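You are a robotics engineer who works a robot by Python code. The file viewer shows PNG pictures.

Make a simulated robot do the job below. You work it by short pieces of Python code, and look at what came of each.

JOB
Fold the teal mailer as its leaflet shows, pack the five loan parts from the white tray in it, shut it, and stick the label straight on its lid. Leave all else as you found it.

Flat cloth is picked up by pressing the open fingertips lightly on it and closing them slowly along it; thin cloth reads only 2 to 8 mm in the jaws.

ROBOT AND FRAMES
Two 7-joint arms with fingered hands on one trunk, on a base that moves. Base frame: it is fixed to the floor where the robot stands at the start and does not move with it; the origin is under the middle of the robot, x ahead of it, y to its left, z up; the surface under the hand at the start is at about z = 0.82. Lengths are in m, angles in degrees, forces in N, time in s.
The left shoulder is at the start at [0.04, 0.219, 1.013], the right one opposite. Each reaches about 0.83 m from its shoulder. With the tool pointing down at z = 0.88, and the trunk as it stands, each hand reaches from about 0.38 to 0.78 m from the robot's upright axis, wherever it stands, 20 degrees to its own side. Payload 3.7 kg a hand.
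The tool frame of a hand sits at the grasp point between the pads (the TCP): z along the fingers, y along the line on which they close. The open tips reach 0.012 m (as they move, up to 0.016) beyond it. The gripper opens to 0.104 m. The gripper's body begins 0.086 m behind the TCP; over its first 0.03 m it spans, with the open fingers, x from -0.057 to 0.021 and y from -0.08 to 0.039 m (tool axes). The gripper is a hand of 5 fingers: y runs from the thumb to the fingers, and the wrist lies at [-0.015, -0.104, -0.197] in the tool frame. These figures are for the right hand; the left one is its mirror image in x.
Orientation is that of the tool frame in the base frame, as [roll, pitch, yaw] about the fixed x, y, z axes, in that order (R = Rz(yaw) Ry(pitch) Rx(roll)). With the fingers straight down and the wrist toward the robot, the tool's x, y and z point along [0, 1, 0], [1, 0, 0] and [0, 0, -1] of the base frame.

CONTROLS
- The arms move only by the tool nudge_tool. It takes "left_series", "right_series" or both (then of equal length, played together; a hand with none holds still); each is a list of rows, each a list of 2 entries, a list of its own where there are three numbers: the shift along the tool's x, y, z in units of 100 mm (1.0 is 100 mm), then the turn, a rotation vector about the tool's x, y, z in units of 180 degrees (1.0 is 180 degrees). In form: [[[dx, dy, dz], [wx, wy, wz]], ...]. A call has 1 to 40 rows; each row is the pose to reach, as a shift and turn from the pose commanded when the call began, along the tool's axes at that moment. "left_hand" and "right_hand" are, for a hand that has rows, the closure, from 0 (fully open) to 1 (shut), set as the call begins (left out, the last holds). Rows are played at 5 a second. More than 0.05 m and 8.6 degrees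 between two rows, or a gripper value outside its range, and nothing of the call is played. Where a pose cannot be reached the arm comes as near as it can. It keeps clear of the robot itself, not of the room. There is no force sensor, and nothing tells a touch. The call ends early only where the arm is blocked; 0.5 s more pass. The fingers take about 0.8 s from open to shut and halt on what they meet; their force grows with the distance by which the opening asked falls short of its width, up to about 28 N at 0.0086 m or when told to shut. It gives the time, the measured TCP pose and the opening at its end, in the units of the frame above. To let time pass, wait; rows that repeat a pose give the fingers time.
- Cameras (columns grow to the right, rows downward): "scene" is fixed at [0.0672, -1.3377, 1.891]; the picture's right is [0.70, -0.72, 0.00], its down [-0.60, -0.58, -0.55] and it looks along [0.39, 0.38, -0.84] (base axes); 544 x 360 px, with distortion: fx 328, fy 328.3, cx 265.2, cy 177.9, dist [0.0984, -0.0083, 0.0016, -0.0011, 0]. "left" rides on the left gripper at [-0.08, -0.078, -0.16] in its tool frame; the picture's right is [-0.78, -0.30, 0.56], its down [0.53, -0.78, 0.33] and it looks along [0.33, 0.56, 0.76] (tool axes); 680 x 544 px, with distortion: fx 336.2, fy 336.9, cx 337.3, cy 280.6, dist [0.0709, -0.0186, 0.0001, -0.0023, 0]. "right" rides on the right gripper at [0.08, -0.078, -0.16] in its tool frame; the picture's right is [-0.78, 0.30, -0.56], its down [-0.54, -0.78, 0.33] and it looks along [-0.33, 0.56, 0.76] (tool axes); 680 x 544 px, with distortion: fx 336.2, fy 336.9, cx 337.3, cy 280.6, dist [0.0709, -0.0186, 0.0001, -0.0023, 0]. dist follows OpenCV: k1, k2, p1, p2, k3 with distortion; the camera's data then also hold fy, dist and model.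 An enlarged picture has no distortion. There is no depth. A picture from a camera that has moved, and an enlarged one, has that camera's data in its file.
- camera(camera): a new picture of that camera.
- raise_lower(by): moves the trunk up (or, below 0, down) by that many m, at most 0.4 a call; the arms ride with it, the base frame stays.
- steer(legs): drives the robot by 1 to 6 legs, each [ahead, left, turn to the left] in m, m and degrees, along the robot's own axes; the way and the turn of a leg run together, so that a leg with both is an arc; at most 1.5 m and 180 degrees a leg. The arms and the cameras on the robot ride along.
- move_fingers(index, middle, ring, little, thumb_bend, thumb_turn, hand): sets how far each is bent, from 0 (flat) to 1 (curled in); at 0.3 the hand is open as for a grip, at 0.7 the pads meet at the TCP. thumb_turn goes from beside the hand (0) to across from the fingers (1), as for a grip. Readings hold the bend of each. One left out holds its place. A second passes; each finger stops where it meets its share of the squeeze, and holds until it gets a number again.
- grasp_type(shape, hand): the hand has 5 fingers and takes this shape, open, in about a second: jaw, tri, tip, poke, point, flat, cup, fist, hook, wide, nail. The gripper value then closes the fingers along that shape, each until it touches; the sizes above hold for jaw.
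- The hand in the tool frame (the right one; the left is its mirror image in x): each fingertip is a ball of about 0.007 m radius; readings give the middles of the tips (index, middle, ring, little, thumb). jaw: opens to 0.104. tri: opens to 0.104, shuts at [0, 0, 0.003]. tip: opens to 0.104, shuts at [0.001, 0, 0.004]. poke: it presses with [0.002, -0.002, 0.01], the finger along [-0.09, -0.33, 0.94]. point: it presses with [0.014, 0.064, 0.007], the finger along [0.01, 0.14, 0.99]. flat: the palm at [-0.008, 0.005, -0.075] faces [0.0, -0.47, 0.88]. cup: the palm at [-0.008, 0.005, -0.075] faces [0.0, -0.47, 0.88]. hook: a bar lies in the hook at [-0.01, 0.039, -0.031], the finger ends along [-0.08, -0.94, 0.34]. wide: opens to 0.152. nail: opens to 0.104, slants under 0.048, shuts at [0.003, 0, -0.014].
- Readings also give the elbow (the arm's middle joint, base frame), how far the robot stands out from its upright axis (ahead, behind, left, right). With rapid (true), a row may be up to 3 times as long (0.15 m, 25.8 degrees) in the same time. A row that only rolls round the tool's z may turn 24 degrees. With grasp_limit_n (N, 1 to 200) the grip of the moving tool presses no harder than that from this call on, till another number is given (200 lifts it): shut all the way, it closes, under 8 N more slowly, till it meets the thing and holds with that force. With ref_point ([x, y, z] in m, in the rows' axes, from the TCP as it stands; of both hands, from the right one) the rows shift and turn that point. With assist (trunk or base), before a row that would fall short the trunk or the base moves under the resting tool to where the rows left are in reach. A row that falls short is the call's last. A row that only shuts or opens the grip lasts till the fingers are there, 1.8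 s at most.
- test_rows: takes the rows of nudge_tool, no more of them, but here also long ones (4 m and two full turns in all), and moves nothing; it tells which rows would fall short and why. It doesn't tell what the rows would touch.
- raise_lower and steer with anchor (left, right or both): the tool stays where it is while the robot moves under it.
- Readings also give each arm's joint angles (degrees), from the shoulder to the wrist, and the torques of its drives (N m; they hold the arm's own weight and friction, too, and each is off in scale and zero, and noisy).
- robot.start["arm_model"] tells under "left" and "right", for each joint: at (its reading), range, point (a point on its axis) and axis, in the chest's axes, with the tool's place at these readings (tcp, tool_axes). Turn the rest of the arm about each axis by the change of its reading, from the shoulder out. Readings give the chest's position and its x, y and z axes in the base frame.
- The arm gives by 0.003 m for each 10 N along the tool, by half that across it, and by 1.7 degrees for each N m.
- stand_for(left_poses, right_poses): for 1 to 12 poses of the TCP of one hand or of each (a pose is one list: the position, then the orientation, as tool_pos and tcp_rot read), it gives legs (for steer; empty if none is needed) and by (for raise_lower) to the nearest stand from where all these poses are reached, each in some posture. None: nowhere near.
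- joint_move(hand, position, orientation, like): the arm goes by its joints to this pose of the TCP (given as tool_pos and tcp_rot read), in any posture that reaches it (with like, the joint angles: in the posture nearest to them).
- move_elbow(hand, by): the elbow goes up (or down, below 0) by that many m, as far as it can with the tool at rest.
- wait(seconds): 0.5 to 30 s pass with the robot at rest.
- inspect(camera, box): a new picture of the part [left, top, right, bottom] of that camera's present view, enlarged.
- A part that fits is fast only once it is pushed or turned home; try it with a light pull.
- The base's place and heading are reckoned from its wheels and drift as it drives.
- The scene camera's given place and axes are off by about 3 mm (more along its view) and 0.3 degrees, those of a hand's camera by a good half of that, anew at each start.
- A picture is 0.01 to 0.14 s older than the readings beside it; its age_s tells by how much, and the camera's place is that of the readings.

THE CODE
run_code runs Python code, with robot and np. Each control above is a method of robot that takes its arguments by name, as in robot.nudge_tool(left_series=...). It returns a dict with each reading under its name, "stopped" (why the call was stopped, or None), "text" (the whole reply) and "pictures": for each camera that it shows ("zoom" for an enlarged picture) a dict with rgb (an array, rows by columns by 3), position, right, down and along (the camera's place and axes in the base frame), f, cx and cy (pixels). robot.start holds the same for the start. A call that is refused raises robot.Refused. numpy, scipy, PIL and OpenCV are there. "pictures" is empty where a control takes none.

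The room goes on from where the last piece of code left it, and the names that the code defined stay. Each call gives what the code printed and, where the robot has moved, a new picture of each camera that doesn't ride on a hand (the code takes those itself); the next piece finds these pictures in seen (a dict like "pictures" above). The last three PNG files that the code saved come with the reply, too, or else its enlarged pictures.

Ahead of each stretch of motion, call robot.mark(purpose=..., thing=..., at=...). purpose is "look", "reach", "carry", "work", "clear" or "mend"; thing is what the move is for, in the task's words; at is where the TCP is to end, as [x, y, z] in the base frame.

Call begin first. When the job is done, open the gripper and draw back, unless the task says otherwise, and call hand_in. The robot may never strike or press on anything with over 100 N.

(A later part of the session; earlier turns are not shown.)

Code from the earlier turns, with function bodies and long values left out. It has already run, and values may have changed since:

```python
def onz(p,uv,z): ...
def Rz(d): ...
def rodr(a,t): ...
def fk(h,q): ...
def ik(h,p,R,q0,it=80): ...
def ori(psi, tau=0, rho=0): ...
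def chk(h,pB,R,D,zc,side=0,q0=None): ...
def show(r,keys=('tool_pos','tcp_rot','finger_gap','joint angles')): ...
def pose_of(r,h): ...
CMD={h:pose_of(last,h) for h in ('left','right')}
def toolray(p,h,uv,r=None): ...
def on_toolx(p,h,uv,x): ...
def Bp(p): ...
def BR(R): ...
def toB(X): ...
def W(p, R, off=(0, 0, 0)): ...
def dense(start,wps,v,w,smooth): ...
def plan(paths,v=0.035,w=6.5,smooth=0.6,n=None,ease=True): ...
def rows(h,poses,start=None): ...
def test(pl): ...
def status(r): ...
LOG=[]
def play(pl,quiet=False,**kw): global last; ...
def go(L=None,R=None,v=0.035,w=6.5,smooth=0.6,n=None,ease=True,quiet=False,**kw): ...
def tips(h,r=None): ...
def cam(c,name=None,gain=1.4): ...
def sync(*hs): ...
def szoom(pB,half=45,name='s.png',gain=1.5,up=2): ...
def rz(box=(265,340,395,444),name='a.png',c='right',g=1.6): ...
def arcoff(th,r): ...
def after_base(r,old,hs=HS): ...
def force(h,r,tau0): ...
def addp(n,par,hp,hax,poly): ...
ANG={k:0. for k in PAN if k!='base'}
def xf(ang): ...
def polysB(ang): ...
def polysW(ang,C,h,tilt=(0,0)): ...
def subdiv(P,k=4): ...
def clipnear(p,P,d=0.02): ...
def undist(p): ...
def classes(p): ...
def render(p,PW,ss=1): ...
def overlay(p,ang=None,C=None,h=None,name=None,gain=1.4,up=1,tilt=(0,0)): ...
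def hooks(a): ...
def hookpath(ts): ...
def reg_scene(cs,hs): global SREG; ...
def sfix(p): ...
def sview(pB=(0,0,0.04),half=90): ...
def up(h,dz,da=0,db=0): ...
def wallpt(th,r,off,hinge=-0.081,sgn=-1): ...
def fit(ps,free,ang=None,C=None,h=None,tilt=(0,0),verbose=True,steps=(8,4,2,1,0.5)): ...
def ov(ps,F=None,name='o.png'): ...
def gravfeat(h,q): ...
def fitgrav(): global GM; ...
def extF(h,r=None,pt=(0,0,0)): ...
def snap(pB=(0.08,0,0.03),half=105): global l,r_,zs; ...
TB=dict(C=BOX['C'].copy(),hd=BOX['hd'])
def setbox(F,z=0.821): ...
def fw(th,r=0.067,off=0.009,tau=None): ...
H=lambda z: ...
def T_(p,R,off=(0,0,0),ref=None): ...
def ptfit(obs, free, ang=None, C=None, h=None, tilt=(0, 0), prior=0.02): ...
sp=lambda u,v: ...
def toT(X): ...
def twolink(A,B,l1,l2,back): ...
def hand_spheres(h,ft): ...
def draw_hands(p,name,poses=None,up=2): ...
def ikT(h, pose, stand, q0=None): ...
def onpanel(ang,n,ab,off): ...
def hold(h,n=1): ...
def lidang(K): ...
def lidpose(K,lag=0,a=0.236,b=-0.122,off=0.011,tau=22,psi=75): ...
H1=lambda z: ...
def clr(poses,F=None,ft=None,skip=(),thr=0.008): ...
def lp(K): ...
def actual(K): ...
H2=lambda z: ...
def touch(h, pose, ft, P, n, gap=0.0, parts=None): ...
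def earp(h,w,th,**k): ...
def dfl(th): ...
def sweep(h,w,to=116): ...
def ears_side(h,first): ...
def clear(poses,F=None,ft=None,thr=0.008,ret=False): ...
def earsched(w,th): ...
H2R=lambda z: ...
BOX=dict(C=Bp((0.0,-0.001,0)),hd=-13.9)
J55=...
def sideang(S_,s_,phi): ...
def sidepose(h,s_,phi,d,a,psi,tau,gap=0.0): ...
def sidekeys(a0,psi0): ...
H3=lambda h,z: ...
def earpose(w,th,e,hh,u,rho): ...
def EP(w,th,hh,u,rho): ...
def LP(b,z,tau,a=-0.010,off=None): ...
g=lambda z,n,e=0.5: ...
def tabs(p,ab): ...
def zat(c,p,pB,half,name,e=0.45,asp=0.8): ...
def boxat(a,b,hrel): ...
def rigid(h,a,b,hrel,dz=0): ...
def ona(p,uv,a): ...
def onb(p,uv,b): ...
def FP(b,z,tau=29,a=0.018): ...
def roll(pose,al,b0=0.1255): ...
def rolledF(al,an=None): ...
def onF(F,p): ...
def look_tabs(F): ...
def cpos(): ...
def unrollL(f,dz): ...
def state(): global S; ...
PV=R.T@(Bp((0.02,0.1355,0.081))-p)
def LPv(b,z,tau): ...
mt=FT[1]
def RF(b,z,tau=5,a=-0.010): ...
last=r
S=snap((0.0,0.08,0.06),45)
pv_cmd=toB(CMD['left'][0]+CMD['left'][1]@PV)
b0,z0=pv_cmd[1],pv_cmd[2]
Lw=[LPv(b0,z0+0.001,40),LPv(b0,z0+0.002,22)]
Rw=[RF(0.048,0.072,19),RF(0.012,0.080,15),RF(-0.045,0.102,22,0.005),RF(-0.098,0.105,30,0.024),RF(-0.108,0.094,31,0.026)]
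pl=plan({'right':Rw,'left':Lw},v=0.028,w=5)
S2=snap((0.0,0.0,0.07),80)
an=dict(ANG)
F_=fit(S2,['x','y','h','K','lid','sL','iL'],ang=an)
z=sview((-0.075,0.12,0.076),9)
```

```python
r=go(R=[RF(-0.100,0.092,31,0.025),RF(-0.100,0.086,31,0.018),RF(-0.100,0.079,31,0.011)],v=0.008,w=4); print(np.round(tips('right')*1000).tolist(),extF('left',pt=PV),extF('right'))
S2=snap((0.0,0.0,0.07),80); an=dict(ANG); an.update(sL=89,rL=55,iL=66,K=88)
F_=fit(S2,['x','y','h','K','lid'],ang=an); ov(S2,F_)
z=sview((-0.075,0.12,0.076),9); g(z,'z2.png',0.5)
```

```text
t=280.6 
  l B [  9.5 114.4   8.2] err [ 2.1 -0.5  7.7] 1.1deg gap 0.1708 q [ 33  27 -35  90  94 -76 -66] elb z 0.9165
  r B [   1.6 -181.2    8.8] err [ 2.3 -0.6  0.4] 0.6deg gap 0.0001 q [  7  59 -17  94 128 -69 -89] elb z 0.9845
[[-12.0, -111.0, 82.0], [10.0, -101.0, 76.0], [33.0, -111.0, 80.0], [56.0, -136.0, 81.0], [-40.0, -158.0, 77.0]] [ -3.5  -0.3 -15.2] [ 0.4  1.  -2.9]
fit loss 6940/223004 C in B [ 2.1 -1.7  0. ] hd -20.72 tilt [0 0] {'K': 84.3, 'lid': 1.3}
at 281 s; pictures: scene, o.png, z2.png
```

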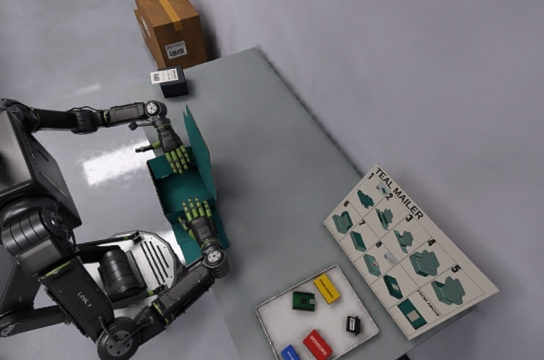

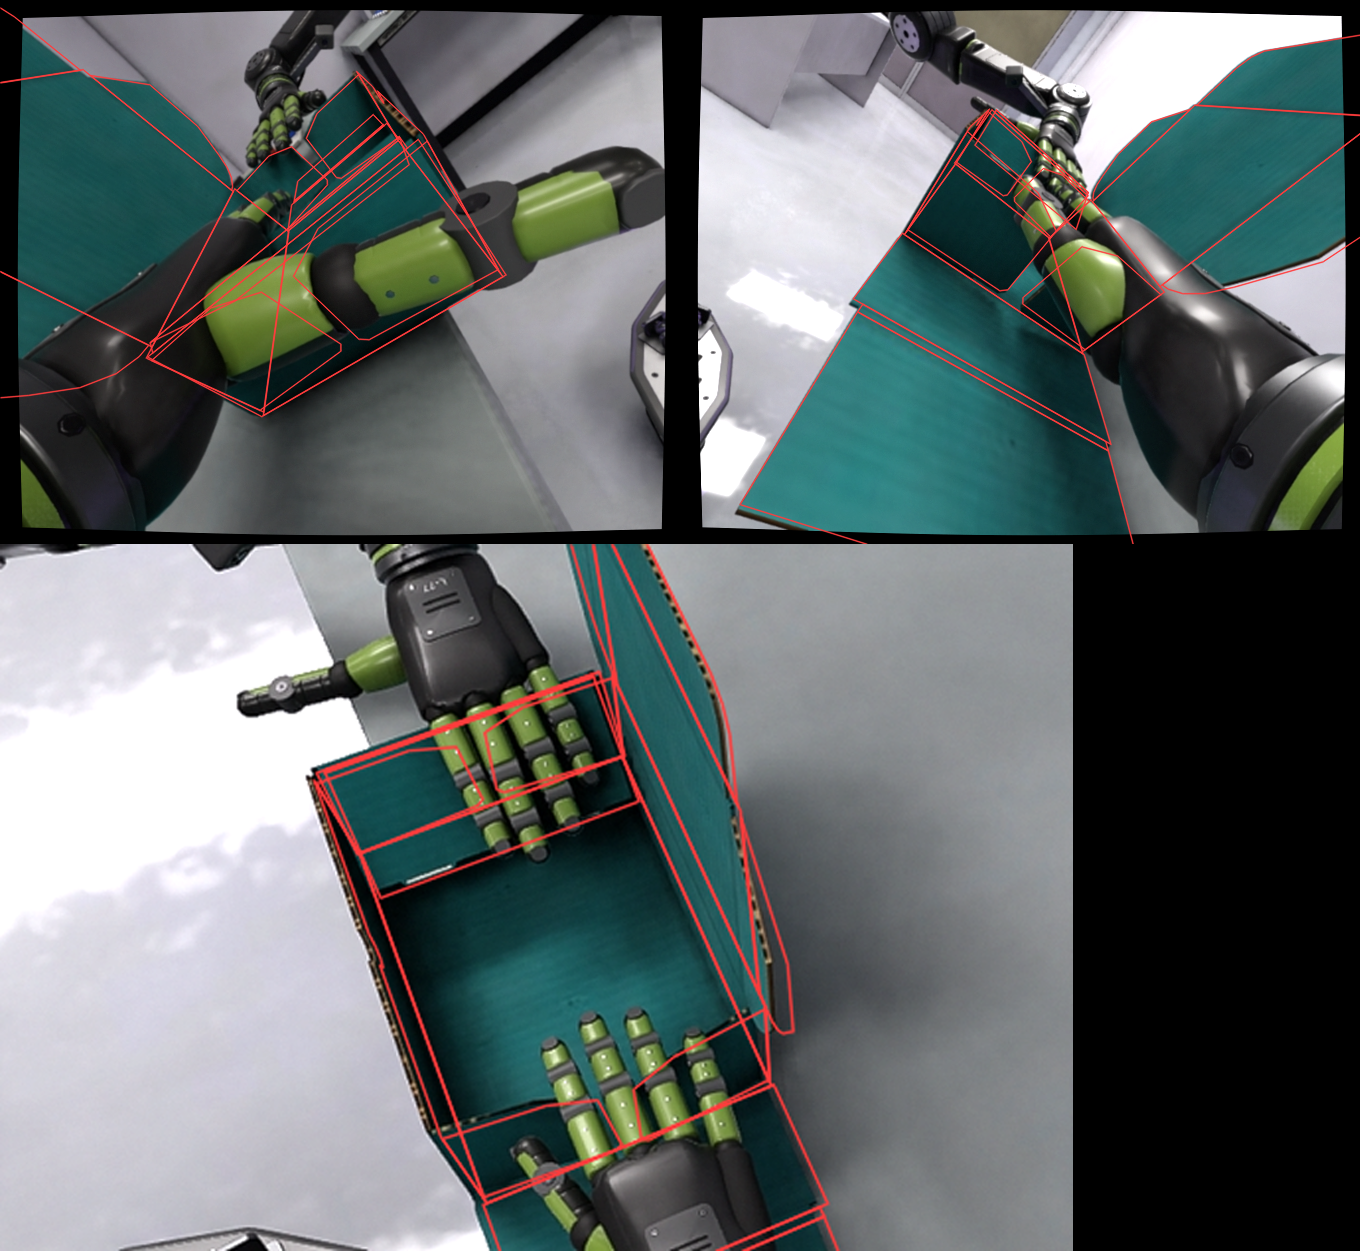

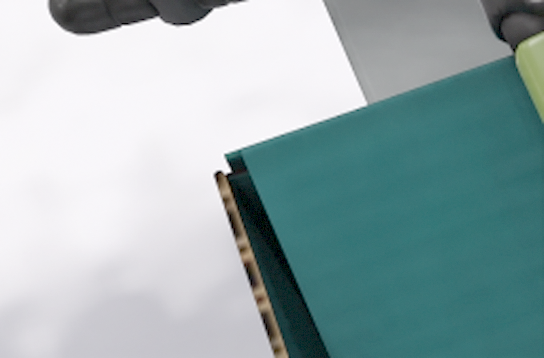

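```python
robot.mark(purpose='work',thing='ridge of the left wall of the teal mailer',at=list(map(float,up('left',-0.012)[0])))
r=go(R=[RF(-0.100,0.0755,31,0.008)],L=[up('left',-0.013,0,-0.002)],n=4,ease=False); print(extF('left',pt=PV),extF('right'))
def state():
    global S
    S=snap((0.0,0.08,0.06),45); g(S[2],'z3.png',0.55)
    z=sview((-0.07,0.12,0.06),9); g(z,'z2.png',0.5); g(S[0],'z1.png',0.6)
    p,R=pose_of(last,'left'); print(np.round(toB(p+R@PV)*1000,1),extF('left',pt=PV),extF('right'),last['left_bend'])
state()
```

```text
t=281.9 
  l B [  8.5 111.    3.2] err [ 1.1 -1.9 15.7] 1.5deg gap 0.1683 q [ 33  26 -36  89  93 -76 -67] elb z 0.9179
  r B [  -2.2 -181.7    6.8] err [ 1.5 -1.   1.9] 0.9deg gap 0.0001 q [  6  59 -17  94 128 -69 -89] elb z 0.9841
[ -6.6   0.1 -32.3] [-0.5  0.3 -3. ]
[ 18.6 114.8  77.4] [ -6.6   0.1 -32.3] [-0.5  0.3 -3. ] [0.0, 0.0, 0.0, 0.0, 0.03, 0.0]
at 282 s; pictures: scene, z3.png, z2.png, z1.png
```

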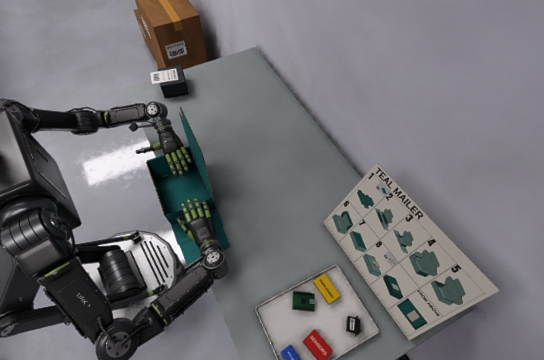

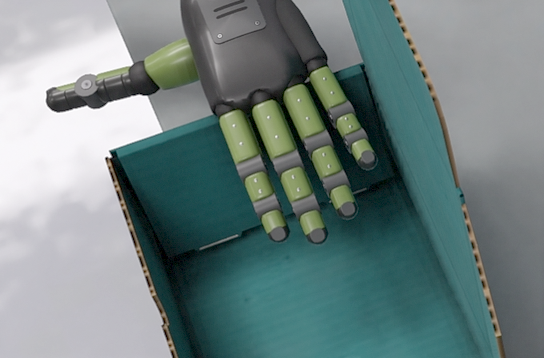

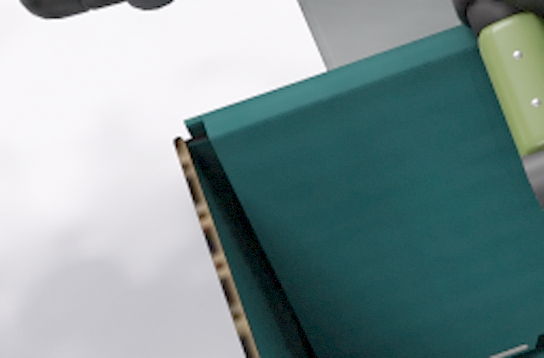

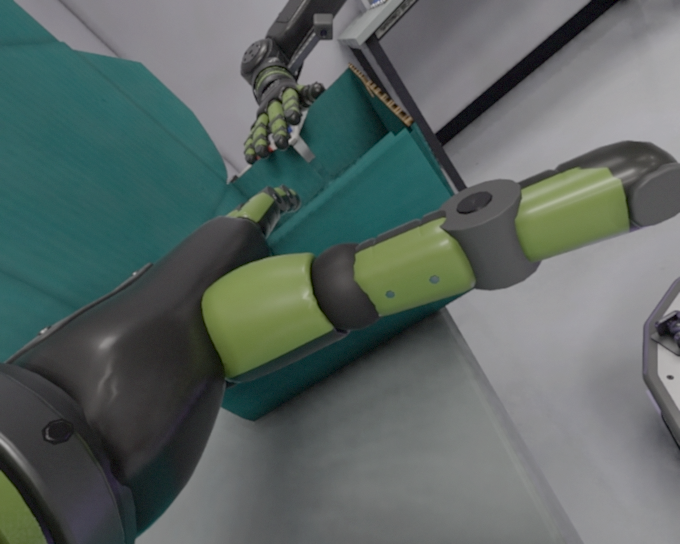

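```python
for uv in ((199,249),(238,235)): print(np.round(toB(onz(S[2],uv,0.8245)[0])*1000,1))
an=dict(ANG); an.update(sL=89,rL=97,iL=68,K=88); S2=snap((0.0,0.0,0.07),80); F_=fit(S2,['x','y','h','K','lid','F'],ang=an); ov(S2,F_)
z=sview((-0.04,0.11,0.01),9); g(z,'z2.png',0.4)
```

```text
[-56.8  91.    3.5]
[-31.   90.6   3.5]
fit loss 6233/218954 C in B [ 1.9 -1.   0. ] hd -20.63 tilt [0 0] {'K': 91.2, 'lid': -2.7, 'F': 85.8}
at 282 s; pictures: o.png, z2.png
```

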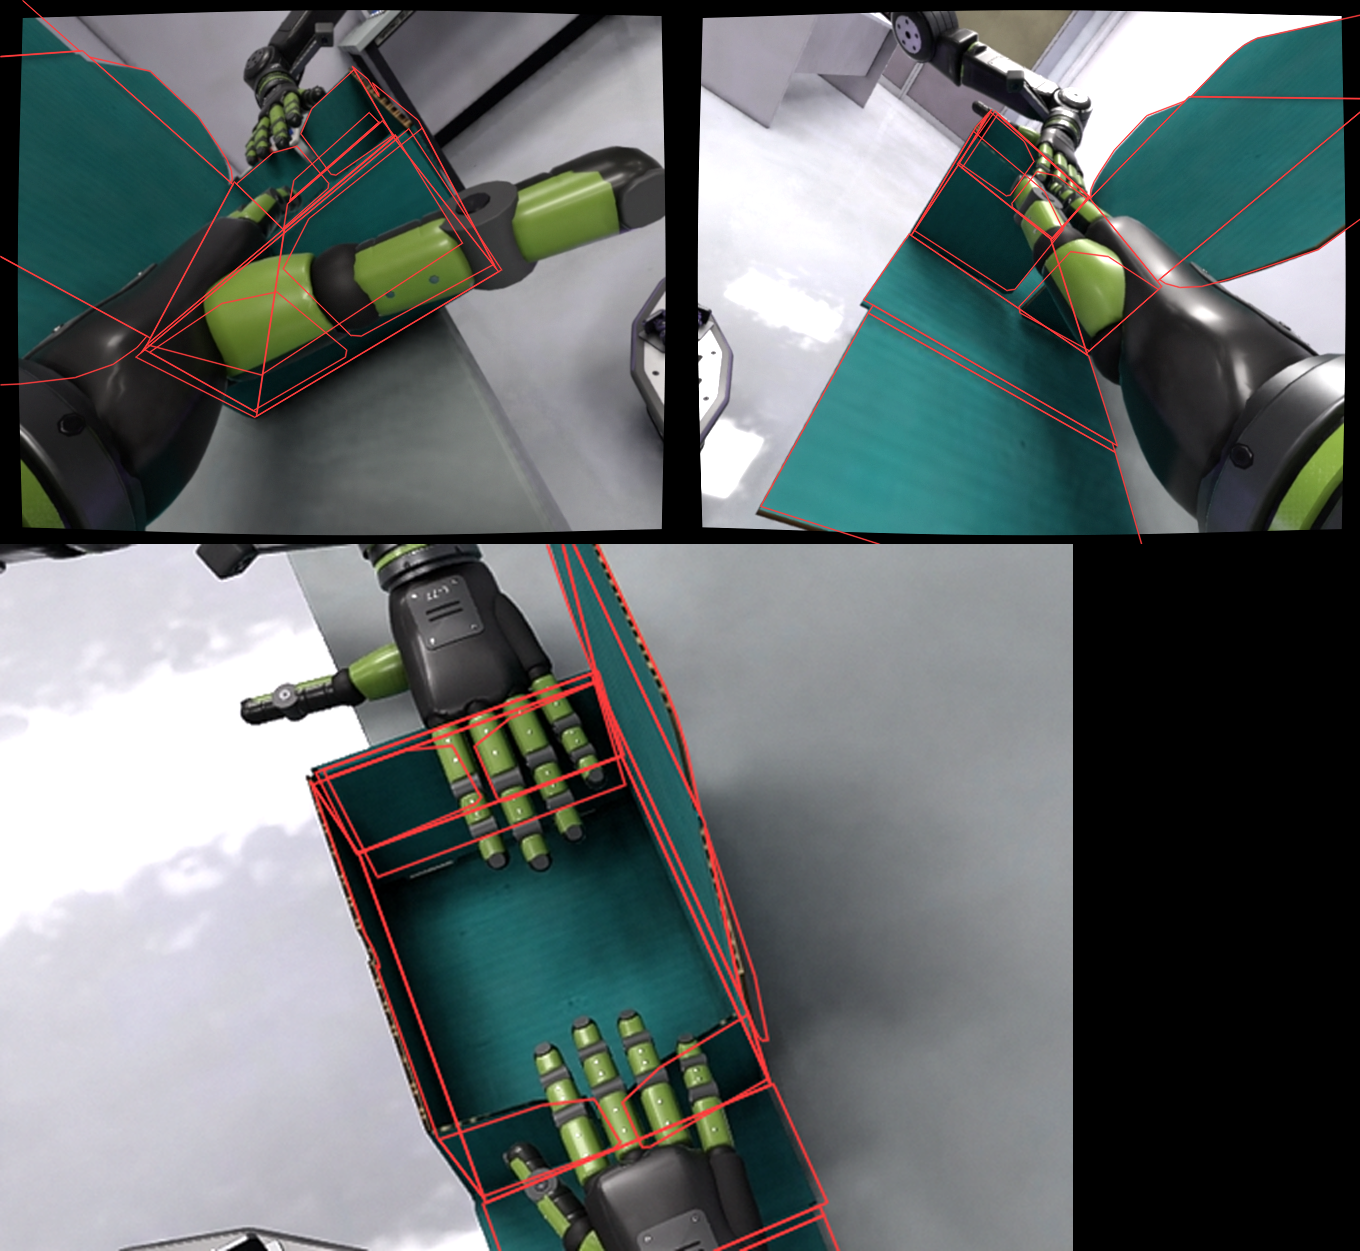

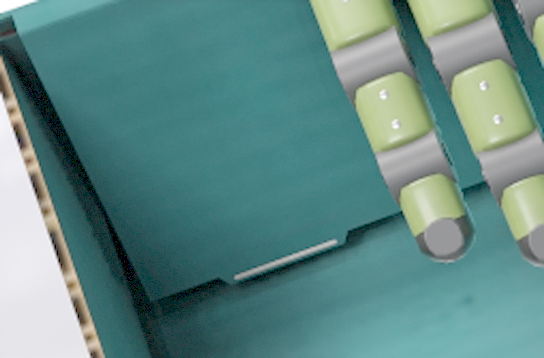

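```python
pv_cmd=toB(CMD['left'][0]+CMD['left'][1]@PV)
r=go(L=[LPv(pv_cmd[1],pv_cmd[2]-0.005,16)],n=2,ease=False); state()
for uv in ((199,249),): pass
z=sview((-0.04,0.11,0.01),9); g(z,'z1.png',0.4)
```

```text
t=283.2 
  l B [  8.2 118.6   2.8] err [ 0.8 -2.  20.2] 1.8deg gap 0.1686 q [ 36  28 -39  91  90 -76 -63] elb z 0.9271
  r B [  -2.7 -181.7    7.2] err [ 1.  -1.   2.3] 0.9deg gap 0.0001 q [  6  59 -17  94 128 -69 -89] elb z 0.9841
[ 18.4 115.4  77.1] [ -5.6  -2.5 -38.9] [-0.8  0.2 -4. ] [0.01, 0.0, 0.0, 0.01, 0.02, 0.0]
at 283 s; pictures: scene, z3.png, z2.png, z1.png
```

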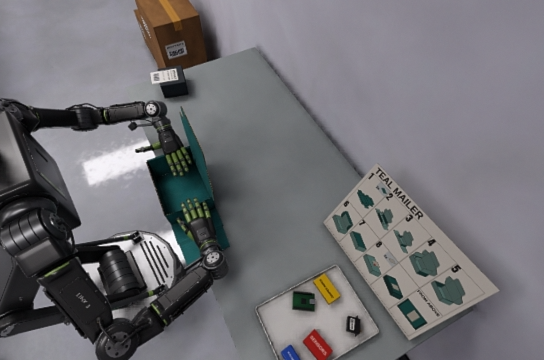

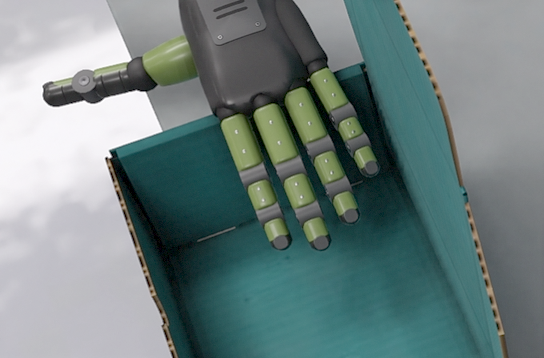

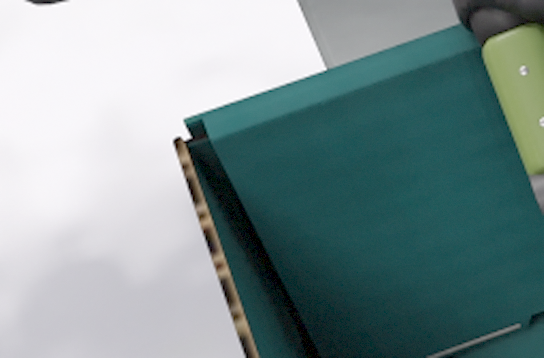

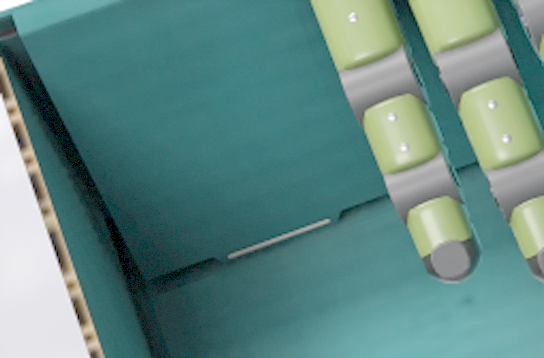

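```python
setbox((dict(F=86,K=89,lid=-1,sL=88,rL=70,iL=66),F_[1],F_[2]))
robot.mark(purpose='reach',thing='left wall of the teal mailer',at=list(map(float,Bp((-0.01,0.101,0.042)))))
pv_cmd=toB(CMD['left'][0]+CMD['left'][1]@PV)
r=go(L=[LPv(pv_cmd[1],0.095,16),LPv(pv_cmd[1]-0.003,0.135,13)],v=0.025)
r=robot.grasp_type(shape='jaw',hand='left'); last=r; LOG.append(r); print(r['left_bend'],np.round(tips('left')*1000).tolist())
S=snap((0.0,0.05,0.06),65); F_=fit(S,['x','y','h','K','lid','F']); ov(S,F_); z=sview((-0.07,0.12,0.06),9); g(z,'z2.png',0.5)
```

```text
t=284.8 
  l B [  5.  123.1  62.8] err [-0.4  0.6  1.4] 0.4deg gap 0.1679 q [ 42  29 -39  98  90 -82 -51] elb z 0.9518
  r B [  -2.4 -180.3    3.9] err [ 3.1 -0.7 -1. ] 0.5deg gap 0.0001 q [  6  59 -17  94 128 -69 -89] elb z 0.9859
[0.31, 0.3, 0.3, 0.32, 0.37, 0.95] [[-1.0, 65.0, 74.0], [17.0, 65.0, 72.0], [33.0, 64.0, 76.0], [48.0, 74.0, 92.0], [-0.0, 181.0, 48.0]]
fit loss 5895/250520 C in B [ 0.3 -2.3  0. ] hd -20.58 tilt [0 0] {'K': 86.9, 'lid': -1.0, 'F': 86.2}
at 290 s; pictures: scene, o.png, z2.png
```

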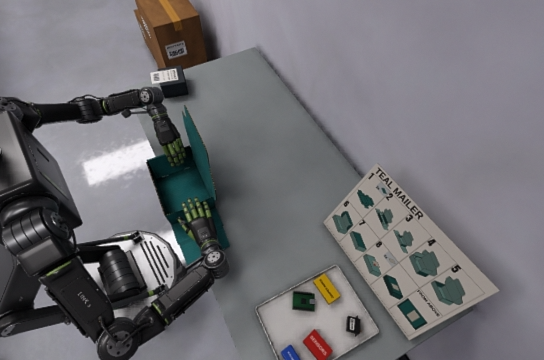

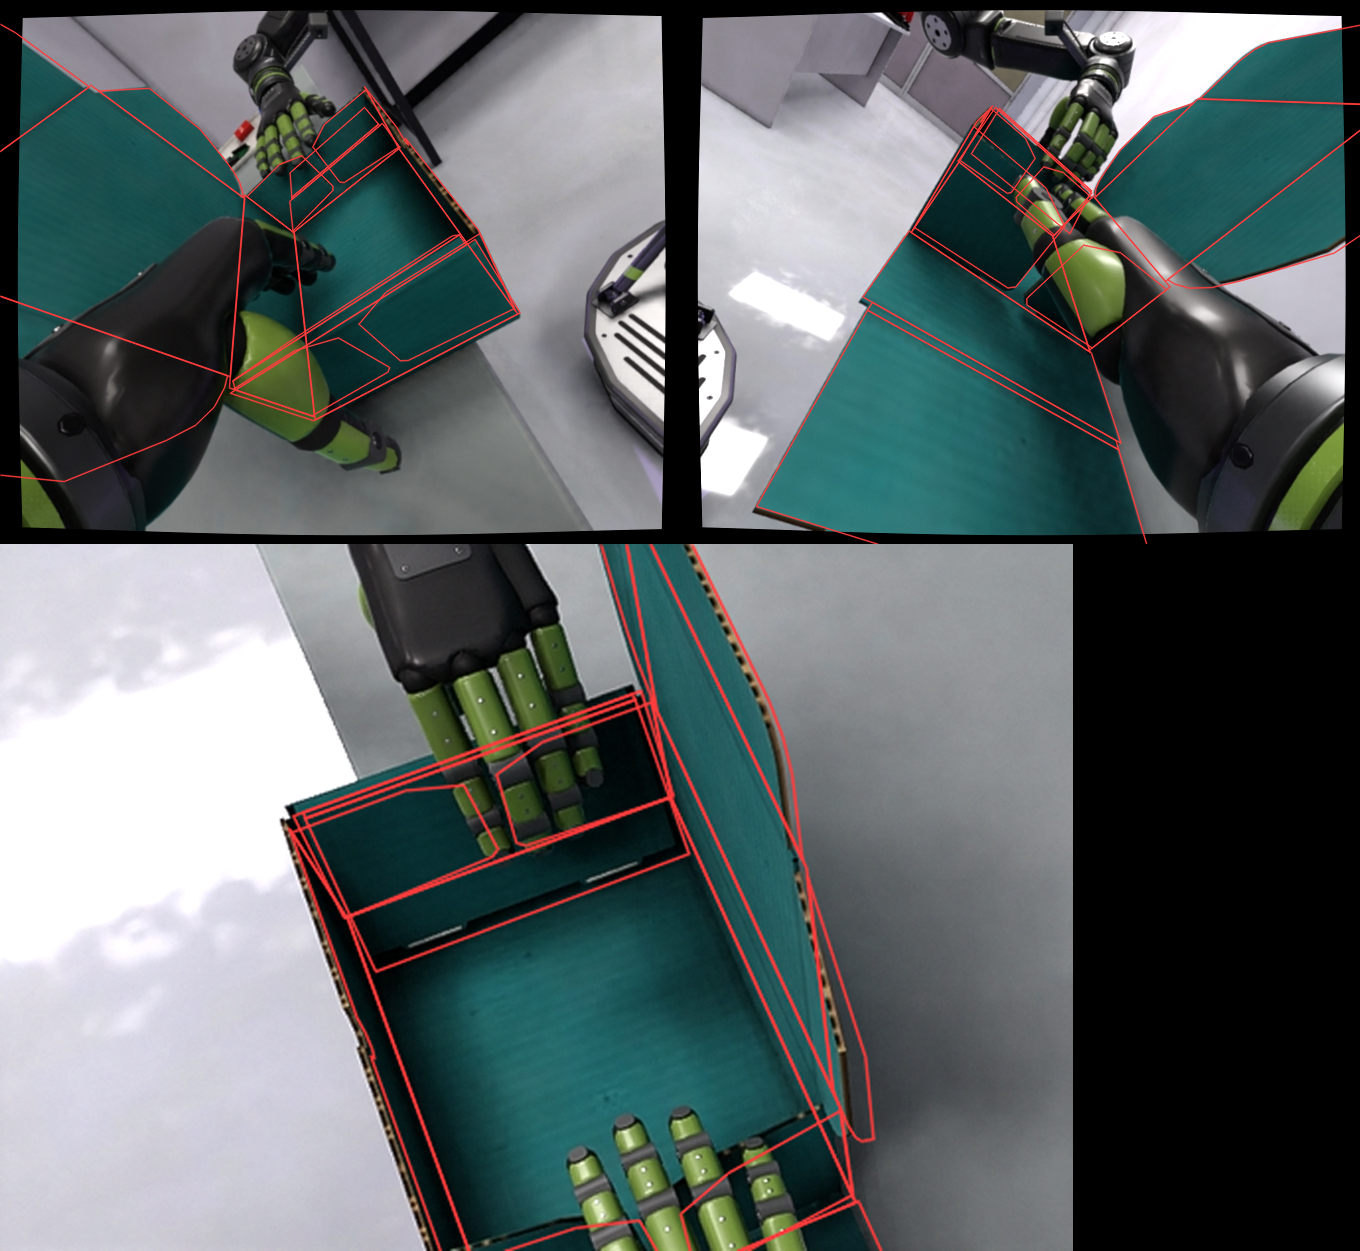

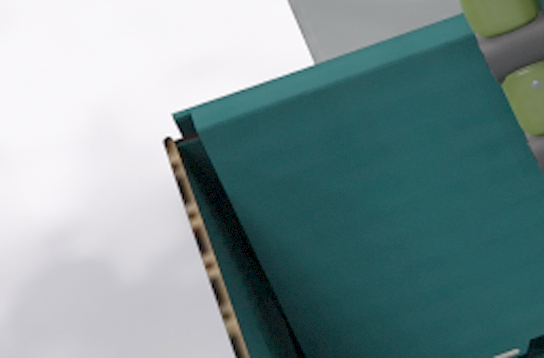

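```python
robot.mark(purpose='work',thing='left inner wall of the teal mailer, tabs into the slots',at=list(map(float,Bp((-0.01,0.12,0.021)))))
r=go(L=[W((-0.008,0.109,0.036),ori(-90,6))],n=4,left_hand=0.55); print(np.round(tips('left')*1000).tolist())
r=go(L=[W((-0.008,0.1195,0.021),ori(-90,3))],n=4,left_hand=1.0); print(np.round(tips('left')*1000).tolist())
r=play({'left':hold('left',1)},left_hand=1.0); print(np.round(tips('left')*1000).tolist(),extF('left'))
z=sview((-0.02,0.115,0.04),26); g(z,'z1.png',0.4); z=sview((-0.045,0.115,0.03),9); g(z,'z2.png',0.4)
```

```text
t=291.5 
  l B [ -7.7 107.6  37. ] err [ 0.3 -1.4  1. ] 0.5deg gap 0.0429 q [ 42  27 -44 101  82 -82 -46] elb z 0.948
  r B [  -2.3 -180.2    3.8] err [ 3.2 -0.6 -1.1] 0.5deg gap 0.0001 q [  6  59 -17  94 128 -69 -89] elb z 0.986
[[-14.0, 79.0, 37.0], [3.0, 78.0, 37.0], [20.0, 78.0, 41.0], [34.0, 77.0, 52.0], [-8.0, 134.0, 31.0]]
t=292.8 
  l B [ -7.7 118.7  23. ] err [ 0.3 -0.8  2. ] 0.6deg gap 0.0239 q [ 42  28 -45 100  80 -82 -47] elb z 0.9494
  r B [  -2.5 -180.3    3.8] err [ 3.  -0.7 -1.1] 0.5deg gap 0.0001 q [  6  59 -17  94 127 -69 -89] elb z 0.986
[[-14.0, 99.0, 20.0], [3.0, 99.0, 20.0], [21.0, 103.0, 24.0], [35.0, 102.0, 37.0], [-8.0, 138.0, 19.0]]
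t=293.5 
  l B [ -7.7 119.1  22.1] err [ 0.3 -0.4  1.1] 0.6deg gap 0.0162 q [ 42  28 -45 100  80 -82 -47] elb z 0.9494
  r B [  -2.2 -180.3    3.8] err [ 3.3 -0.7 -1.1] 0.5deg gap 0.0001 q [  6  59 -17  94 128 -69 -89] elb z 0.986
[[-14.0, 108.0, 21.0], [3.0, 107.0, 21.0], [20.0, 108.0, 24.0], [35.0, 106.0, 35.0], [-9.0, 127.0, 22.0]] [ 2.4 -0.2 -1.4]
at 294 s; pictures: scene, z1.png, z2.png
```

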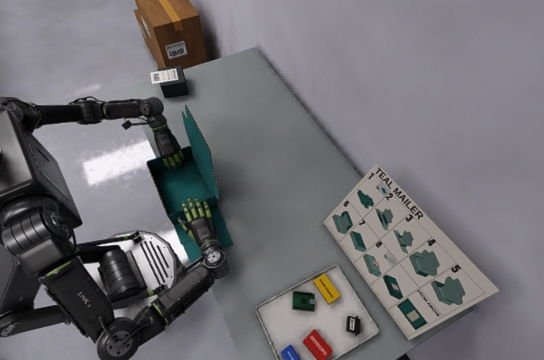

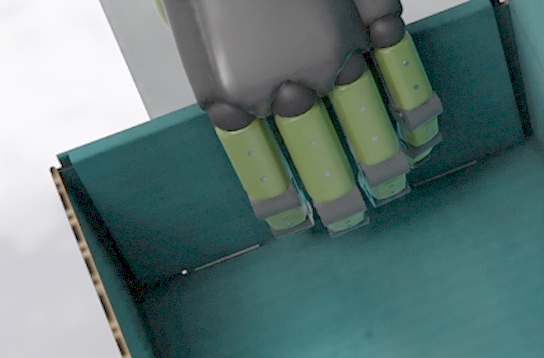

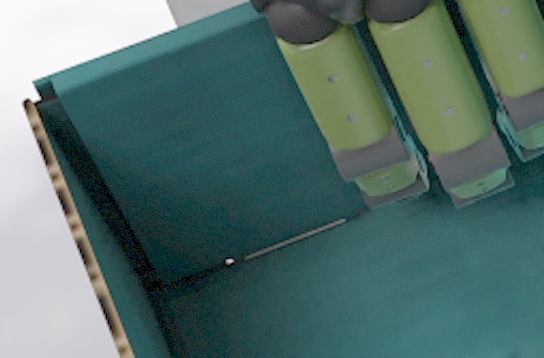

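```python
robot.mark(purpose='clear',thing='left wall of the teal mailer',at=list(map(float,CMD['left'][0])))
r=play({'left':hold('left',1)},left_hand=0.55); print(np.round(tips('left')*1000).tolist())
z=sview((-0.02,0.115,0.04),26); g(z,'z1.png',0.4); z=sview((-0.045,0.115,0.03),9); g(z,'z2.png',0.4)
```

```text
t=295.0 
  l B [ -7.5 118.8  22.5] err [ 0.5 -0.7  1.5] 0.6deg gap 0.0458 q [ 42  28 -45 100  80 -82 -47] elb z 0.9494
  r B [  -2.3 -180.2    3.8] err [ 3.2 -0.6 -1.1] 0.5deg gap 0.0001 q [  6  59 -17  94 128 -69 -89] elb z 0.986
[[-14.0, 88.0, 20.0], [4.0, 89.0, 21.0], [21.0, 88.0, 23.0], [36.0, 87.0, 37.0], [-8.0, 150.0, 18.0]]
at 295 s; pictures: scene, z1.png, z2.png
```

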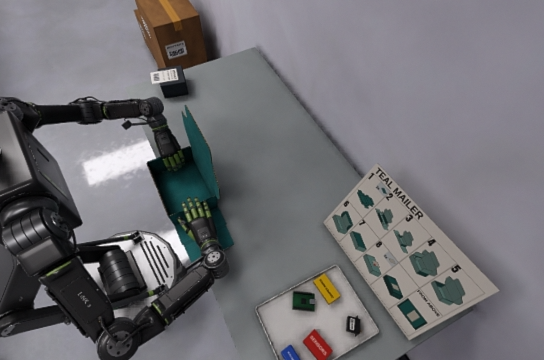

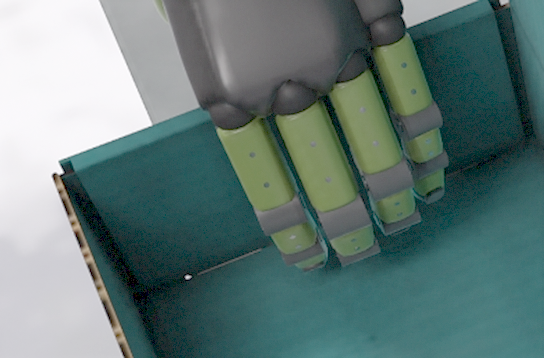

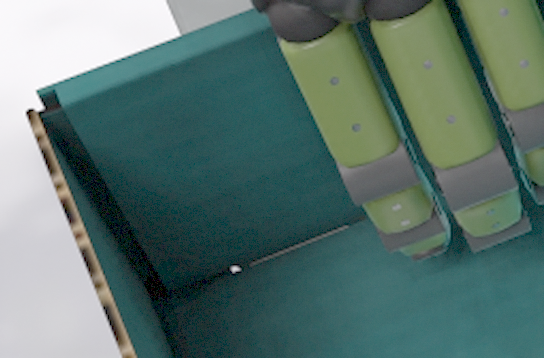

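```python
ANG.update(sL=90,rL=88,iL=92,F=86,K=87,lid=-1)
S=snap((0.0,0.0,0.05),80); F_=fit(S,['x','y','h','K','lid','F']); setbox(F_); print(np.round(toT(BOX['C']),4),BOX['hd']-TB['hd'])
HL=lambda z: W((-0.004,0.040,z),ori(-88))
Lw=[W((-0.008,0.118,0.06),ori(-90,3)),W((-0.008,0.108,0.102),ori(-89,2)),W((-0.006,0.06,0.10),ori(-88)),HL(0.05),HL(0.0015)]
Rw=[up('right',0.03,-0.005,-0.005),up('right',0.075,-0.04,-0.05)]
pl=plan({'left':Lw,'right':Rw},v=0.03,smooth=0.5); print(len(pl['left']),test(pl)[:60])
ftL=np.array(last['left_fingertips'])
for a,b in zip(pl['left'],pl['right']): print(np.round(toB(a[0])*1000),clr({'left':a,'right':b},thr=0.008))
print(np.round(toB(Rw[-1][0])*1000))
```

```text
fit loss 5876/221981 C in B [ 5.1 -4.   0. ] hd -18.64 tilt [0 0] {'K': 86.5, 'lid': -0.5, 'F': 85.6}
[-0.0144 -0.1461  0.    ] -1.5785576573648505
9 every row is in reach
left fingertips at the last pose, as n
[ -9. 121.  37.] r.index/eFR:1 r.ring/eKR:6 r.little/eKR:-3
[ -8. 116.  65.] 
[ -8. 108.  91.] l.thumb/sL:7 l.thumb/rL:7
[ -7.  87. 100.] l.thumb/rL:8 l.thumb/iL:8
[-6. 63. 94.] 
[-5. 49. 71.] 
[-4. 41. 44.] 
[-4. 40. 15.] l.index/base:1 l.middle/base:2 l.ring/base:4 l.thumb/base:2 l.index/table:3 l.middle/table:4 l.ring/table:6 l.thumb/table:4
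[-4. 40.  1.] l.index/base:-4 l.middle/base:-5 l.ring/base:-7 l.little/base:5 l.thumb/base:-7 l.index/table:-7 l.middle/table:-7 l.ring/table:-7 l.little/table:7 l.thumb/table:-8
[ -57. -225.   80.]
at 295 s; pictures: scene, 655_zoom.png
```

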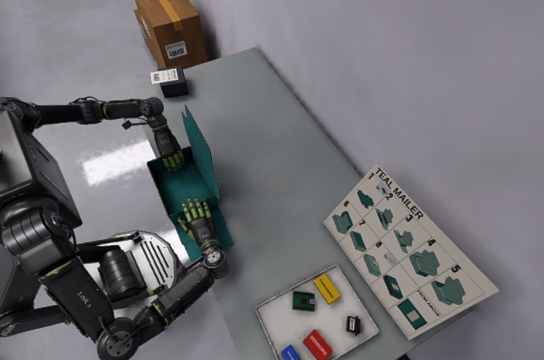

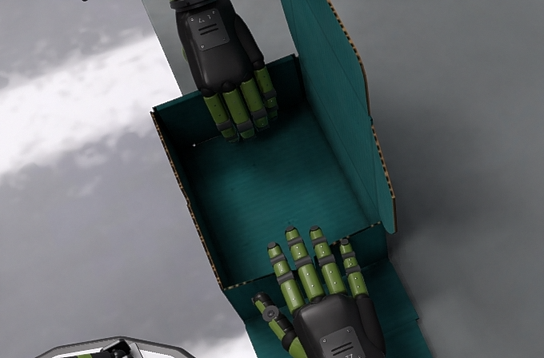

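```python
Lw=[W((-0.010,0.121,0.06),ori(-90,3)),W((-0.008,0.112,0.108),ori(-89,2)),W((-0.006,0.052,0.108),ori(-88)),HL(0.05),HL(0.0015)]
pl=plan({'left':Lw,'right':Rw},v=0.028,smooth=0.5)
robot.mark(purpose='reach',thing='base of the teal mailer, to hold it down',at=list(map(float,HL(0.0015)[0])))
r=play(pl,left_hand=0.4); print(extF('left'),np.round(tips('left')*1000).tolist())
robot.mark(purpose='reach',thing='right side wall of the teal mailer',at=list(map(float,sidepose('right',*sidekeys(-0.056,40)[0])[0][0])))
r=robot.grasp_type(shape='jaw',hand='right'); last=r; LOG.append(r); status(r); print(r['right_bend'])
S=snap((0.0,-0.1,0.03),85); F_=fit(S,['x','y','h','K','lid','F','eFR','eKR']); ov(S,F_)
```

```text
t=297.8 
  l B [-4.4 36.9 13.1] err [-0.4 -3.1 11.6] 0.7deg gap 0.0619 q [ 46  17 -54  97  69 -78 -34] elb z 0.9427
  r B [ -55.5 -226.2   80.6] err [ 1.3 -1.1  0.7] 0.5deg gap 0.0001 q [-18  72   8 103 139 -71 -89] elb z 1.0505
[  0.1  -2.9 -27.7] [[-9.0, -1.0, 9.0], [7.0, 0.0, 10.0], [25.0, -0.0, 12.0], [40.0, -3.0, 27.0], [-7.0, 77.0, 10.0]]
t=298.7 
  l B [-4.4 38.2 14.1] err [-0.4 -1.8 12.6] 0.7deg gap 0.0639 q [ 46  17 -54  97  69 -78 -34] elb z 0.9427
  r B [ -55.6 -226.1   80.7] err [ 1.1 -1.   0.8] 0.5deg gap 0.0969 q [-18  72   8 103 139 -71 -89] elb z 1.0509
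[0.3, 0.29, 0.26, 0.25, 0.32, 0.9]
fit loss 7603/170254 C in B [-0.1  1.4  0. ] hd -18.77 tilt [0 0] {'K': 87.0, 'lid': -1.6, 'F': 87.1, 'eFR': 71.9, 'eKR': 71.2}
at 299 s; pictures: scene, o.png
```

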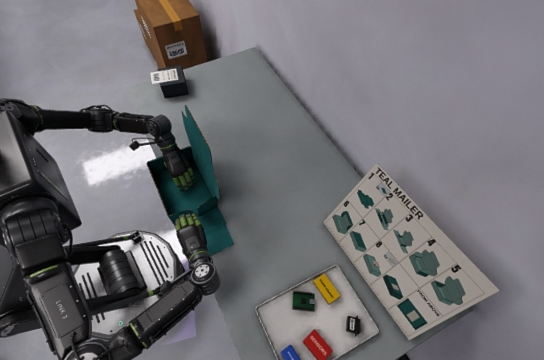

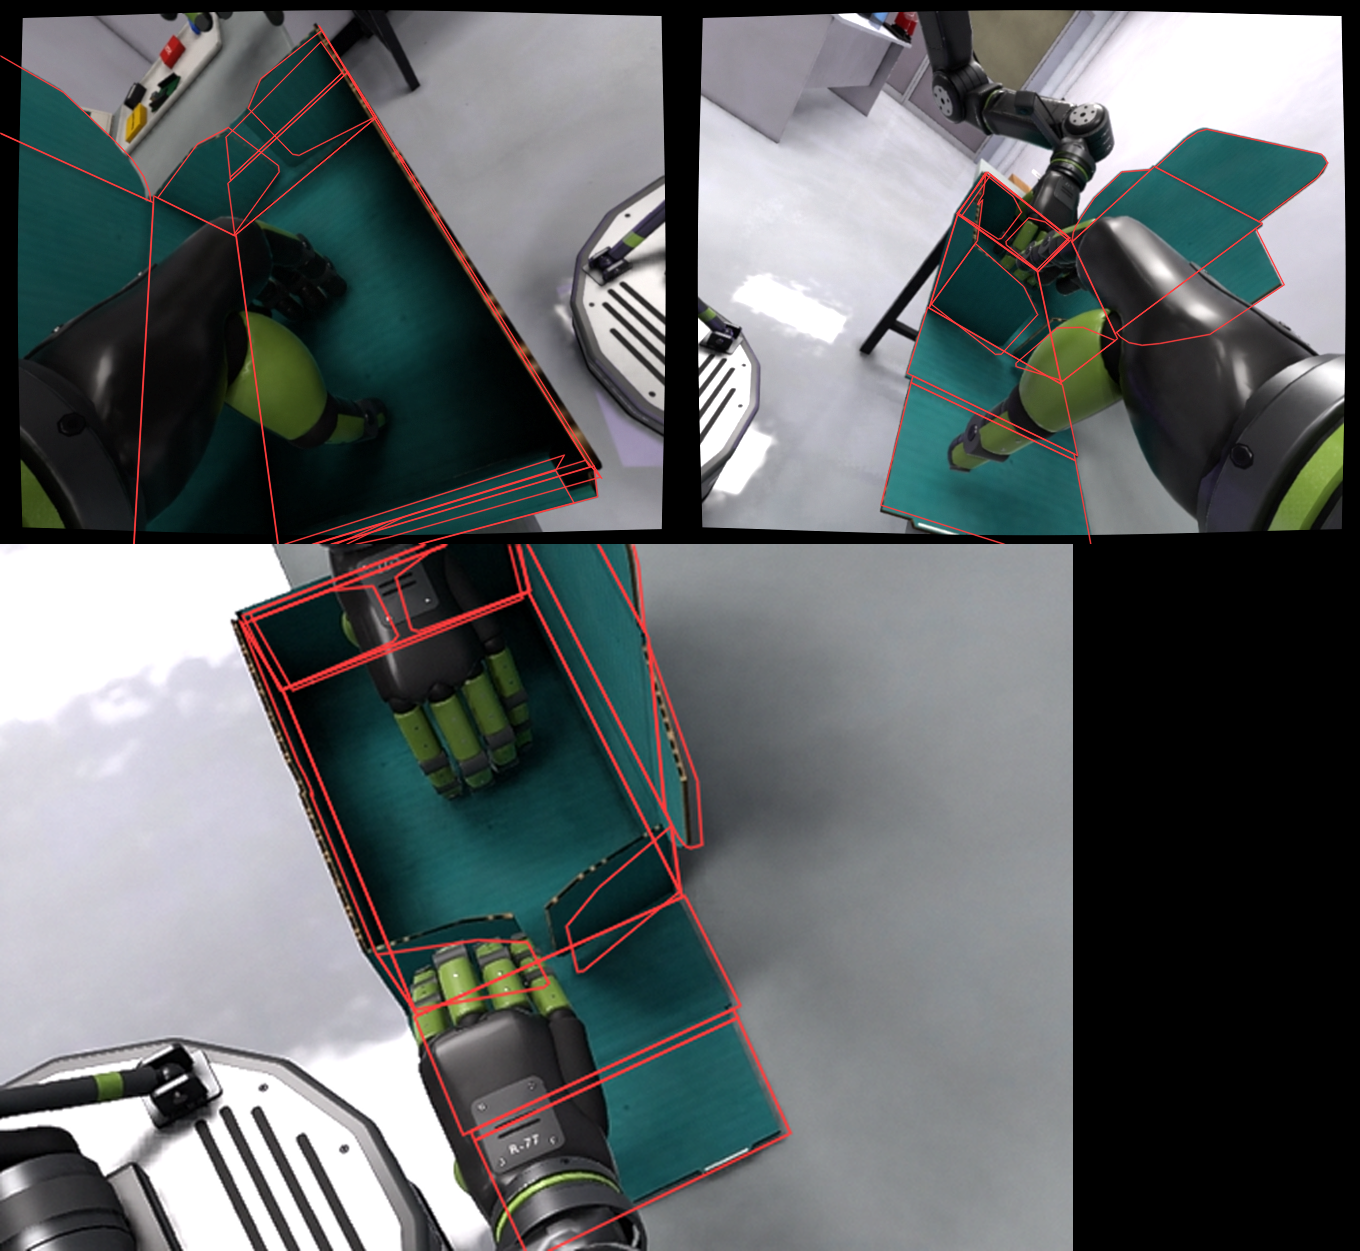

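```python
ANG.update(eFR=84,eKR=84,F=87,K=87,lid=-1.5)
keys=sidekeys(-0.059,40)
KP=[sidepose('right',*k) for k in keys]
k0=KP[0][0]
def sh(p,da=0,db=0,dz=0): return (p[0]+Rz(BOX['hd'])@[da,db,dz],p[1])
appr=[W((-0.135,-0.265,0.06),ori(66,0)) ,]
pre2=sh(k0,-0.058,-0.012,-0.010); pre3=sh(k0,-0.003,0,-0.010)
pre1=(sh(k0,-0.066,-0.005,0.045)[0],BR(ori(56,58)))
pl=plan({'right':[pre1,pre2,pre3]},v=0.03,w=7,smooth=0.5); print(len(pl['right']),test(pl)[:60])
for a in pl['right']: print(np.round(toB(a[0])*1000),clr({'right':a},ft={'right':J55['right']},thr=0.012))
for (p,an),k in zip(KP,keys): print(k[:2],np.round(toB(p[0])*1000),clr({'right':p,'left':pose_of(last,'left')},F=(an,BOX['C'],BOX['hd'],(0,0)),ft={'right':J55['right']},thr=0.008,skip=('l.index/base','l.middle/base','l.ring/base','l.thumb/base','l.index/table','l.middle/table','l.ring/table','l.thumb/table')))
```

```text
12 every row is in reach
right fingertips at the last pose, as 
[ -64. -229.   70.] 
[ -77. -237.   53.] 
[ -91. -245.   36.] 
[-104. -252.   19.] 
[-117. -260.    2.] 
[-130. -267.  -15.] 
[-135. -272.  -32.] 
[-133. -275.  -50.] 
[-130. -277.  -68.] 
[-115. -275.  -77.] 
[ -87. -269.  -78.] 
[ -74. -266.  -78.] r.middle/iR:10 r.ring/table:6 r.little/table:6
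(0, 0) [ -71. -266.  -68.] r.middle/iR:0 r.ring/table:3 r.little/table:3
(10, 10) [ -69. -270.  -18.] r.index/iR:0 r.middle/iR:0
(22, 22) [ -64. -260.   29.] r.index/iR:0
(36, 28) [ -57. -238.   65.] r.index/iR:0
(52, 29) [ -48. -211.   92.] r.index/iR:0 r.middle/iR:6
(68, 30) [ -26. -179.  110.] r.index/iR:0 r.middle/iR:3
(82, 30) [ -16. -149.  117.] r.index/iR:0 r.middle/iR:1 r.ring/iR:5
(90, 33) [ -13. -130.  118.] r.index/iR:0 r.middle/iR:1 r.ring/iR:3
(90, 48) [ -13. -121.  113.] r.index/iR:0 r.middle/iR:1 r.ring/iR:3
(90, 62) [ -13. -114.  105.] r.index/iR:0 r.middle/iR:1 r.ring/iR:3
(90, 76) [ -13. -111.   93.] r.thumb/sR:7 r.thumb/rR:7 r.index/iR:0 r.middle/iR:1 r.ring/iR:3
(90, 90) [ -13. -111.   81.] r.thumb/sR:6 r.index/iR:0 r.middle/iR:1 r.ring/iR:3
at 299 s; pictures: scene
```

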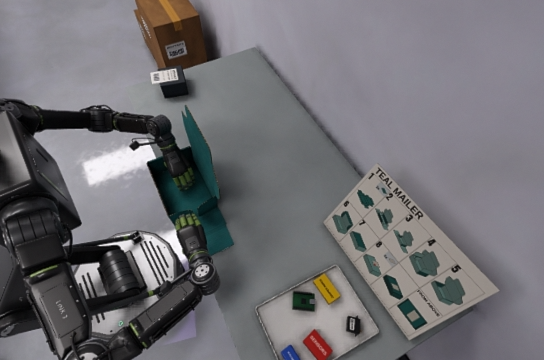

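```python
keys=sidekeys(-0.061,40); KP=[sidepose('right',*k) for k in keys]; k0=KP[0][0]
pre0=W((-0.105,-0.24,0.068),ori(76,42)); pre1=(sh(k0,-0.062,-0.005,0.05)[0],BR(ori(54,61))); pre2=sh(k0,-0.052,-0.010,-0.008); pre3=sh(k0,-0.002,0,-0.009)
pl=plan({'right':[pre0,pre1,pre2,pre3]},v=0.03,w=7,smooth=0.5)
r=play(pl,right_hand=0.52); print(np.round(tips('right')*1000).tolist(),extF('right'))
S=snap((-0.03,-0.22,0.0),50); ov(S)
```

```text
t=302.4 
  l B [-4.3 38.2 13.6] err [-0.3 -1.8 12.1] 0.7deg gap 0.0609 q [ 46  17 -54  96  69 -78 -34] elb z 0.9488
  r B [ -72.8 -266.2  -77. ] err [ 2.3  0.2 -0.7] 0.7deg gap 0.0499 q [ -21   16   30   71  142  -85 -123] elb z 0.8633
[[-67.0, -253.0, -49.0], [-55.0, -266.0, -48.0], [-48.0, -281.0, -45.0], [-45.0, -300.0, -40.0], [-79.0, -271.0, -109.0]] [-0.3 -0.4 -0.3]
at 302 s; pictures: scene, o.png
```

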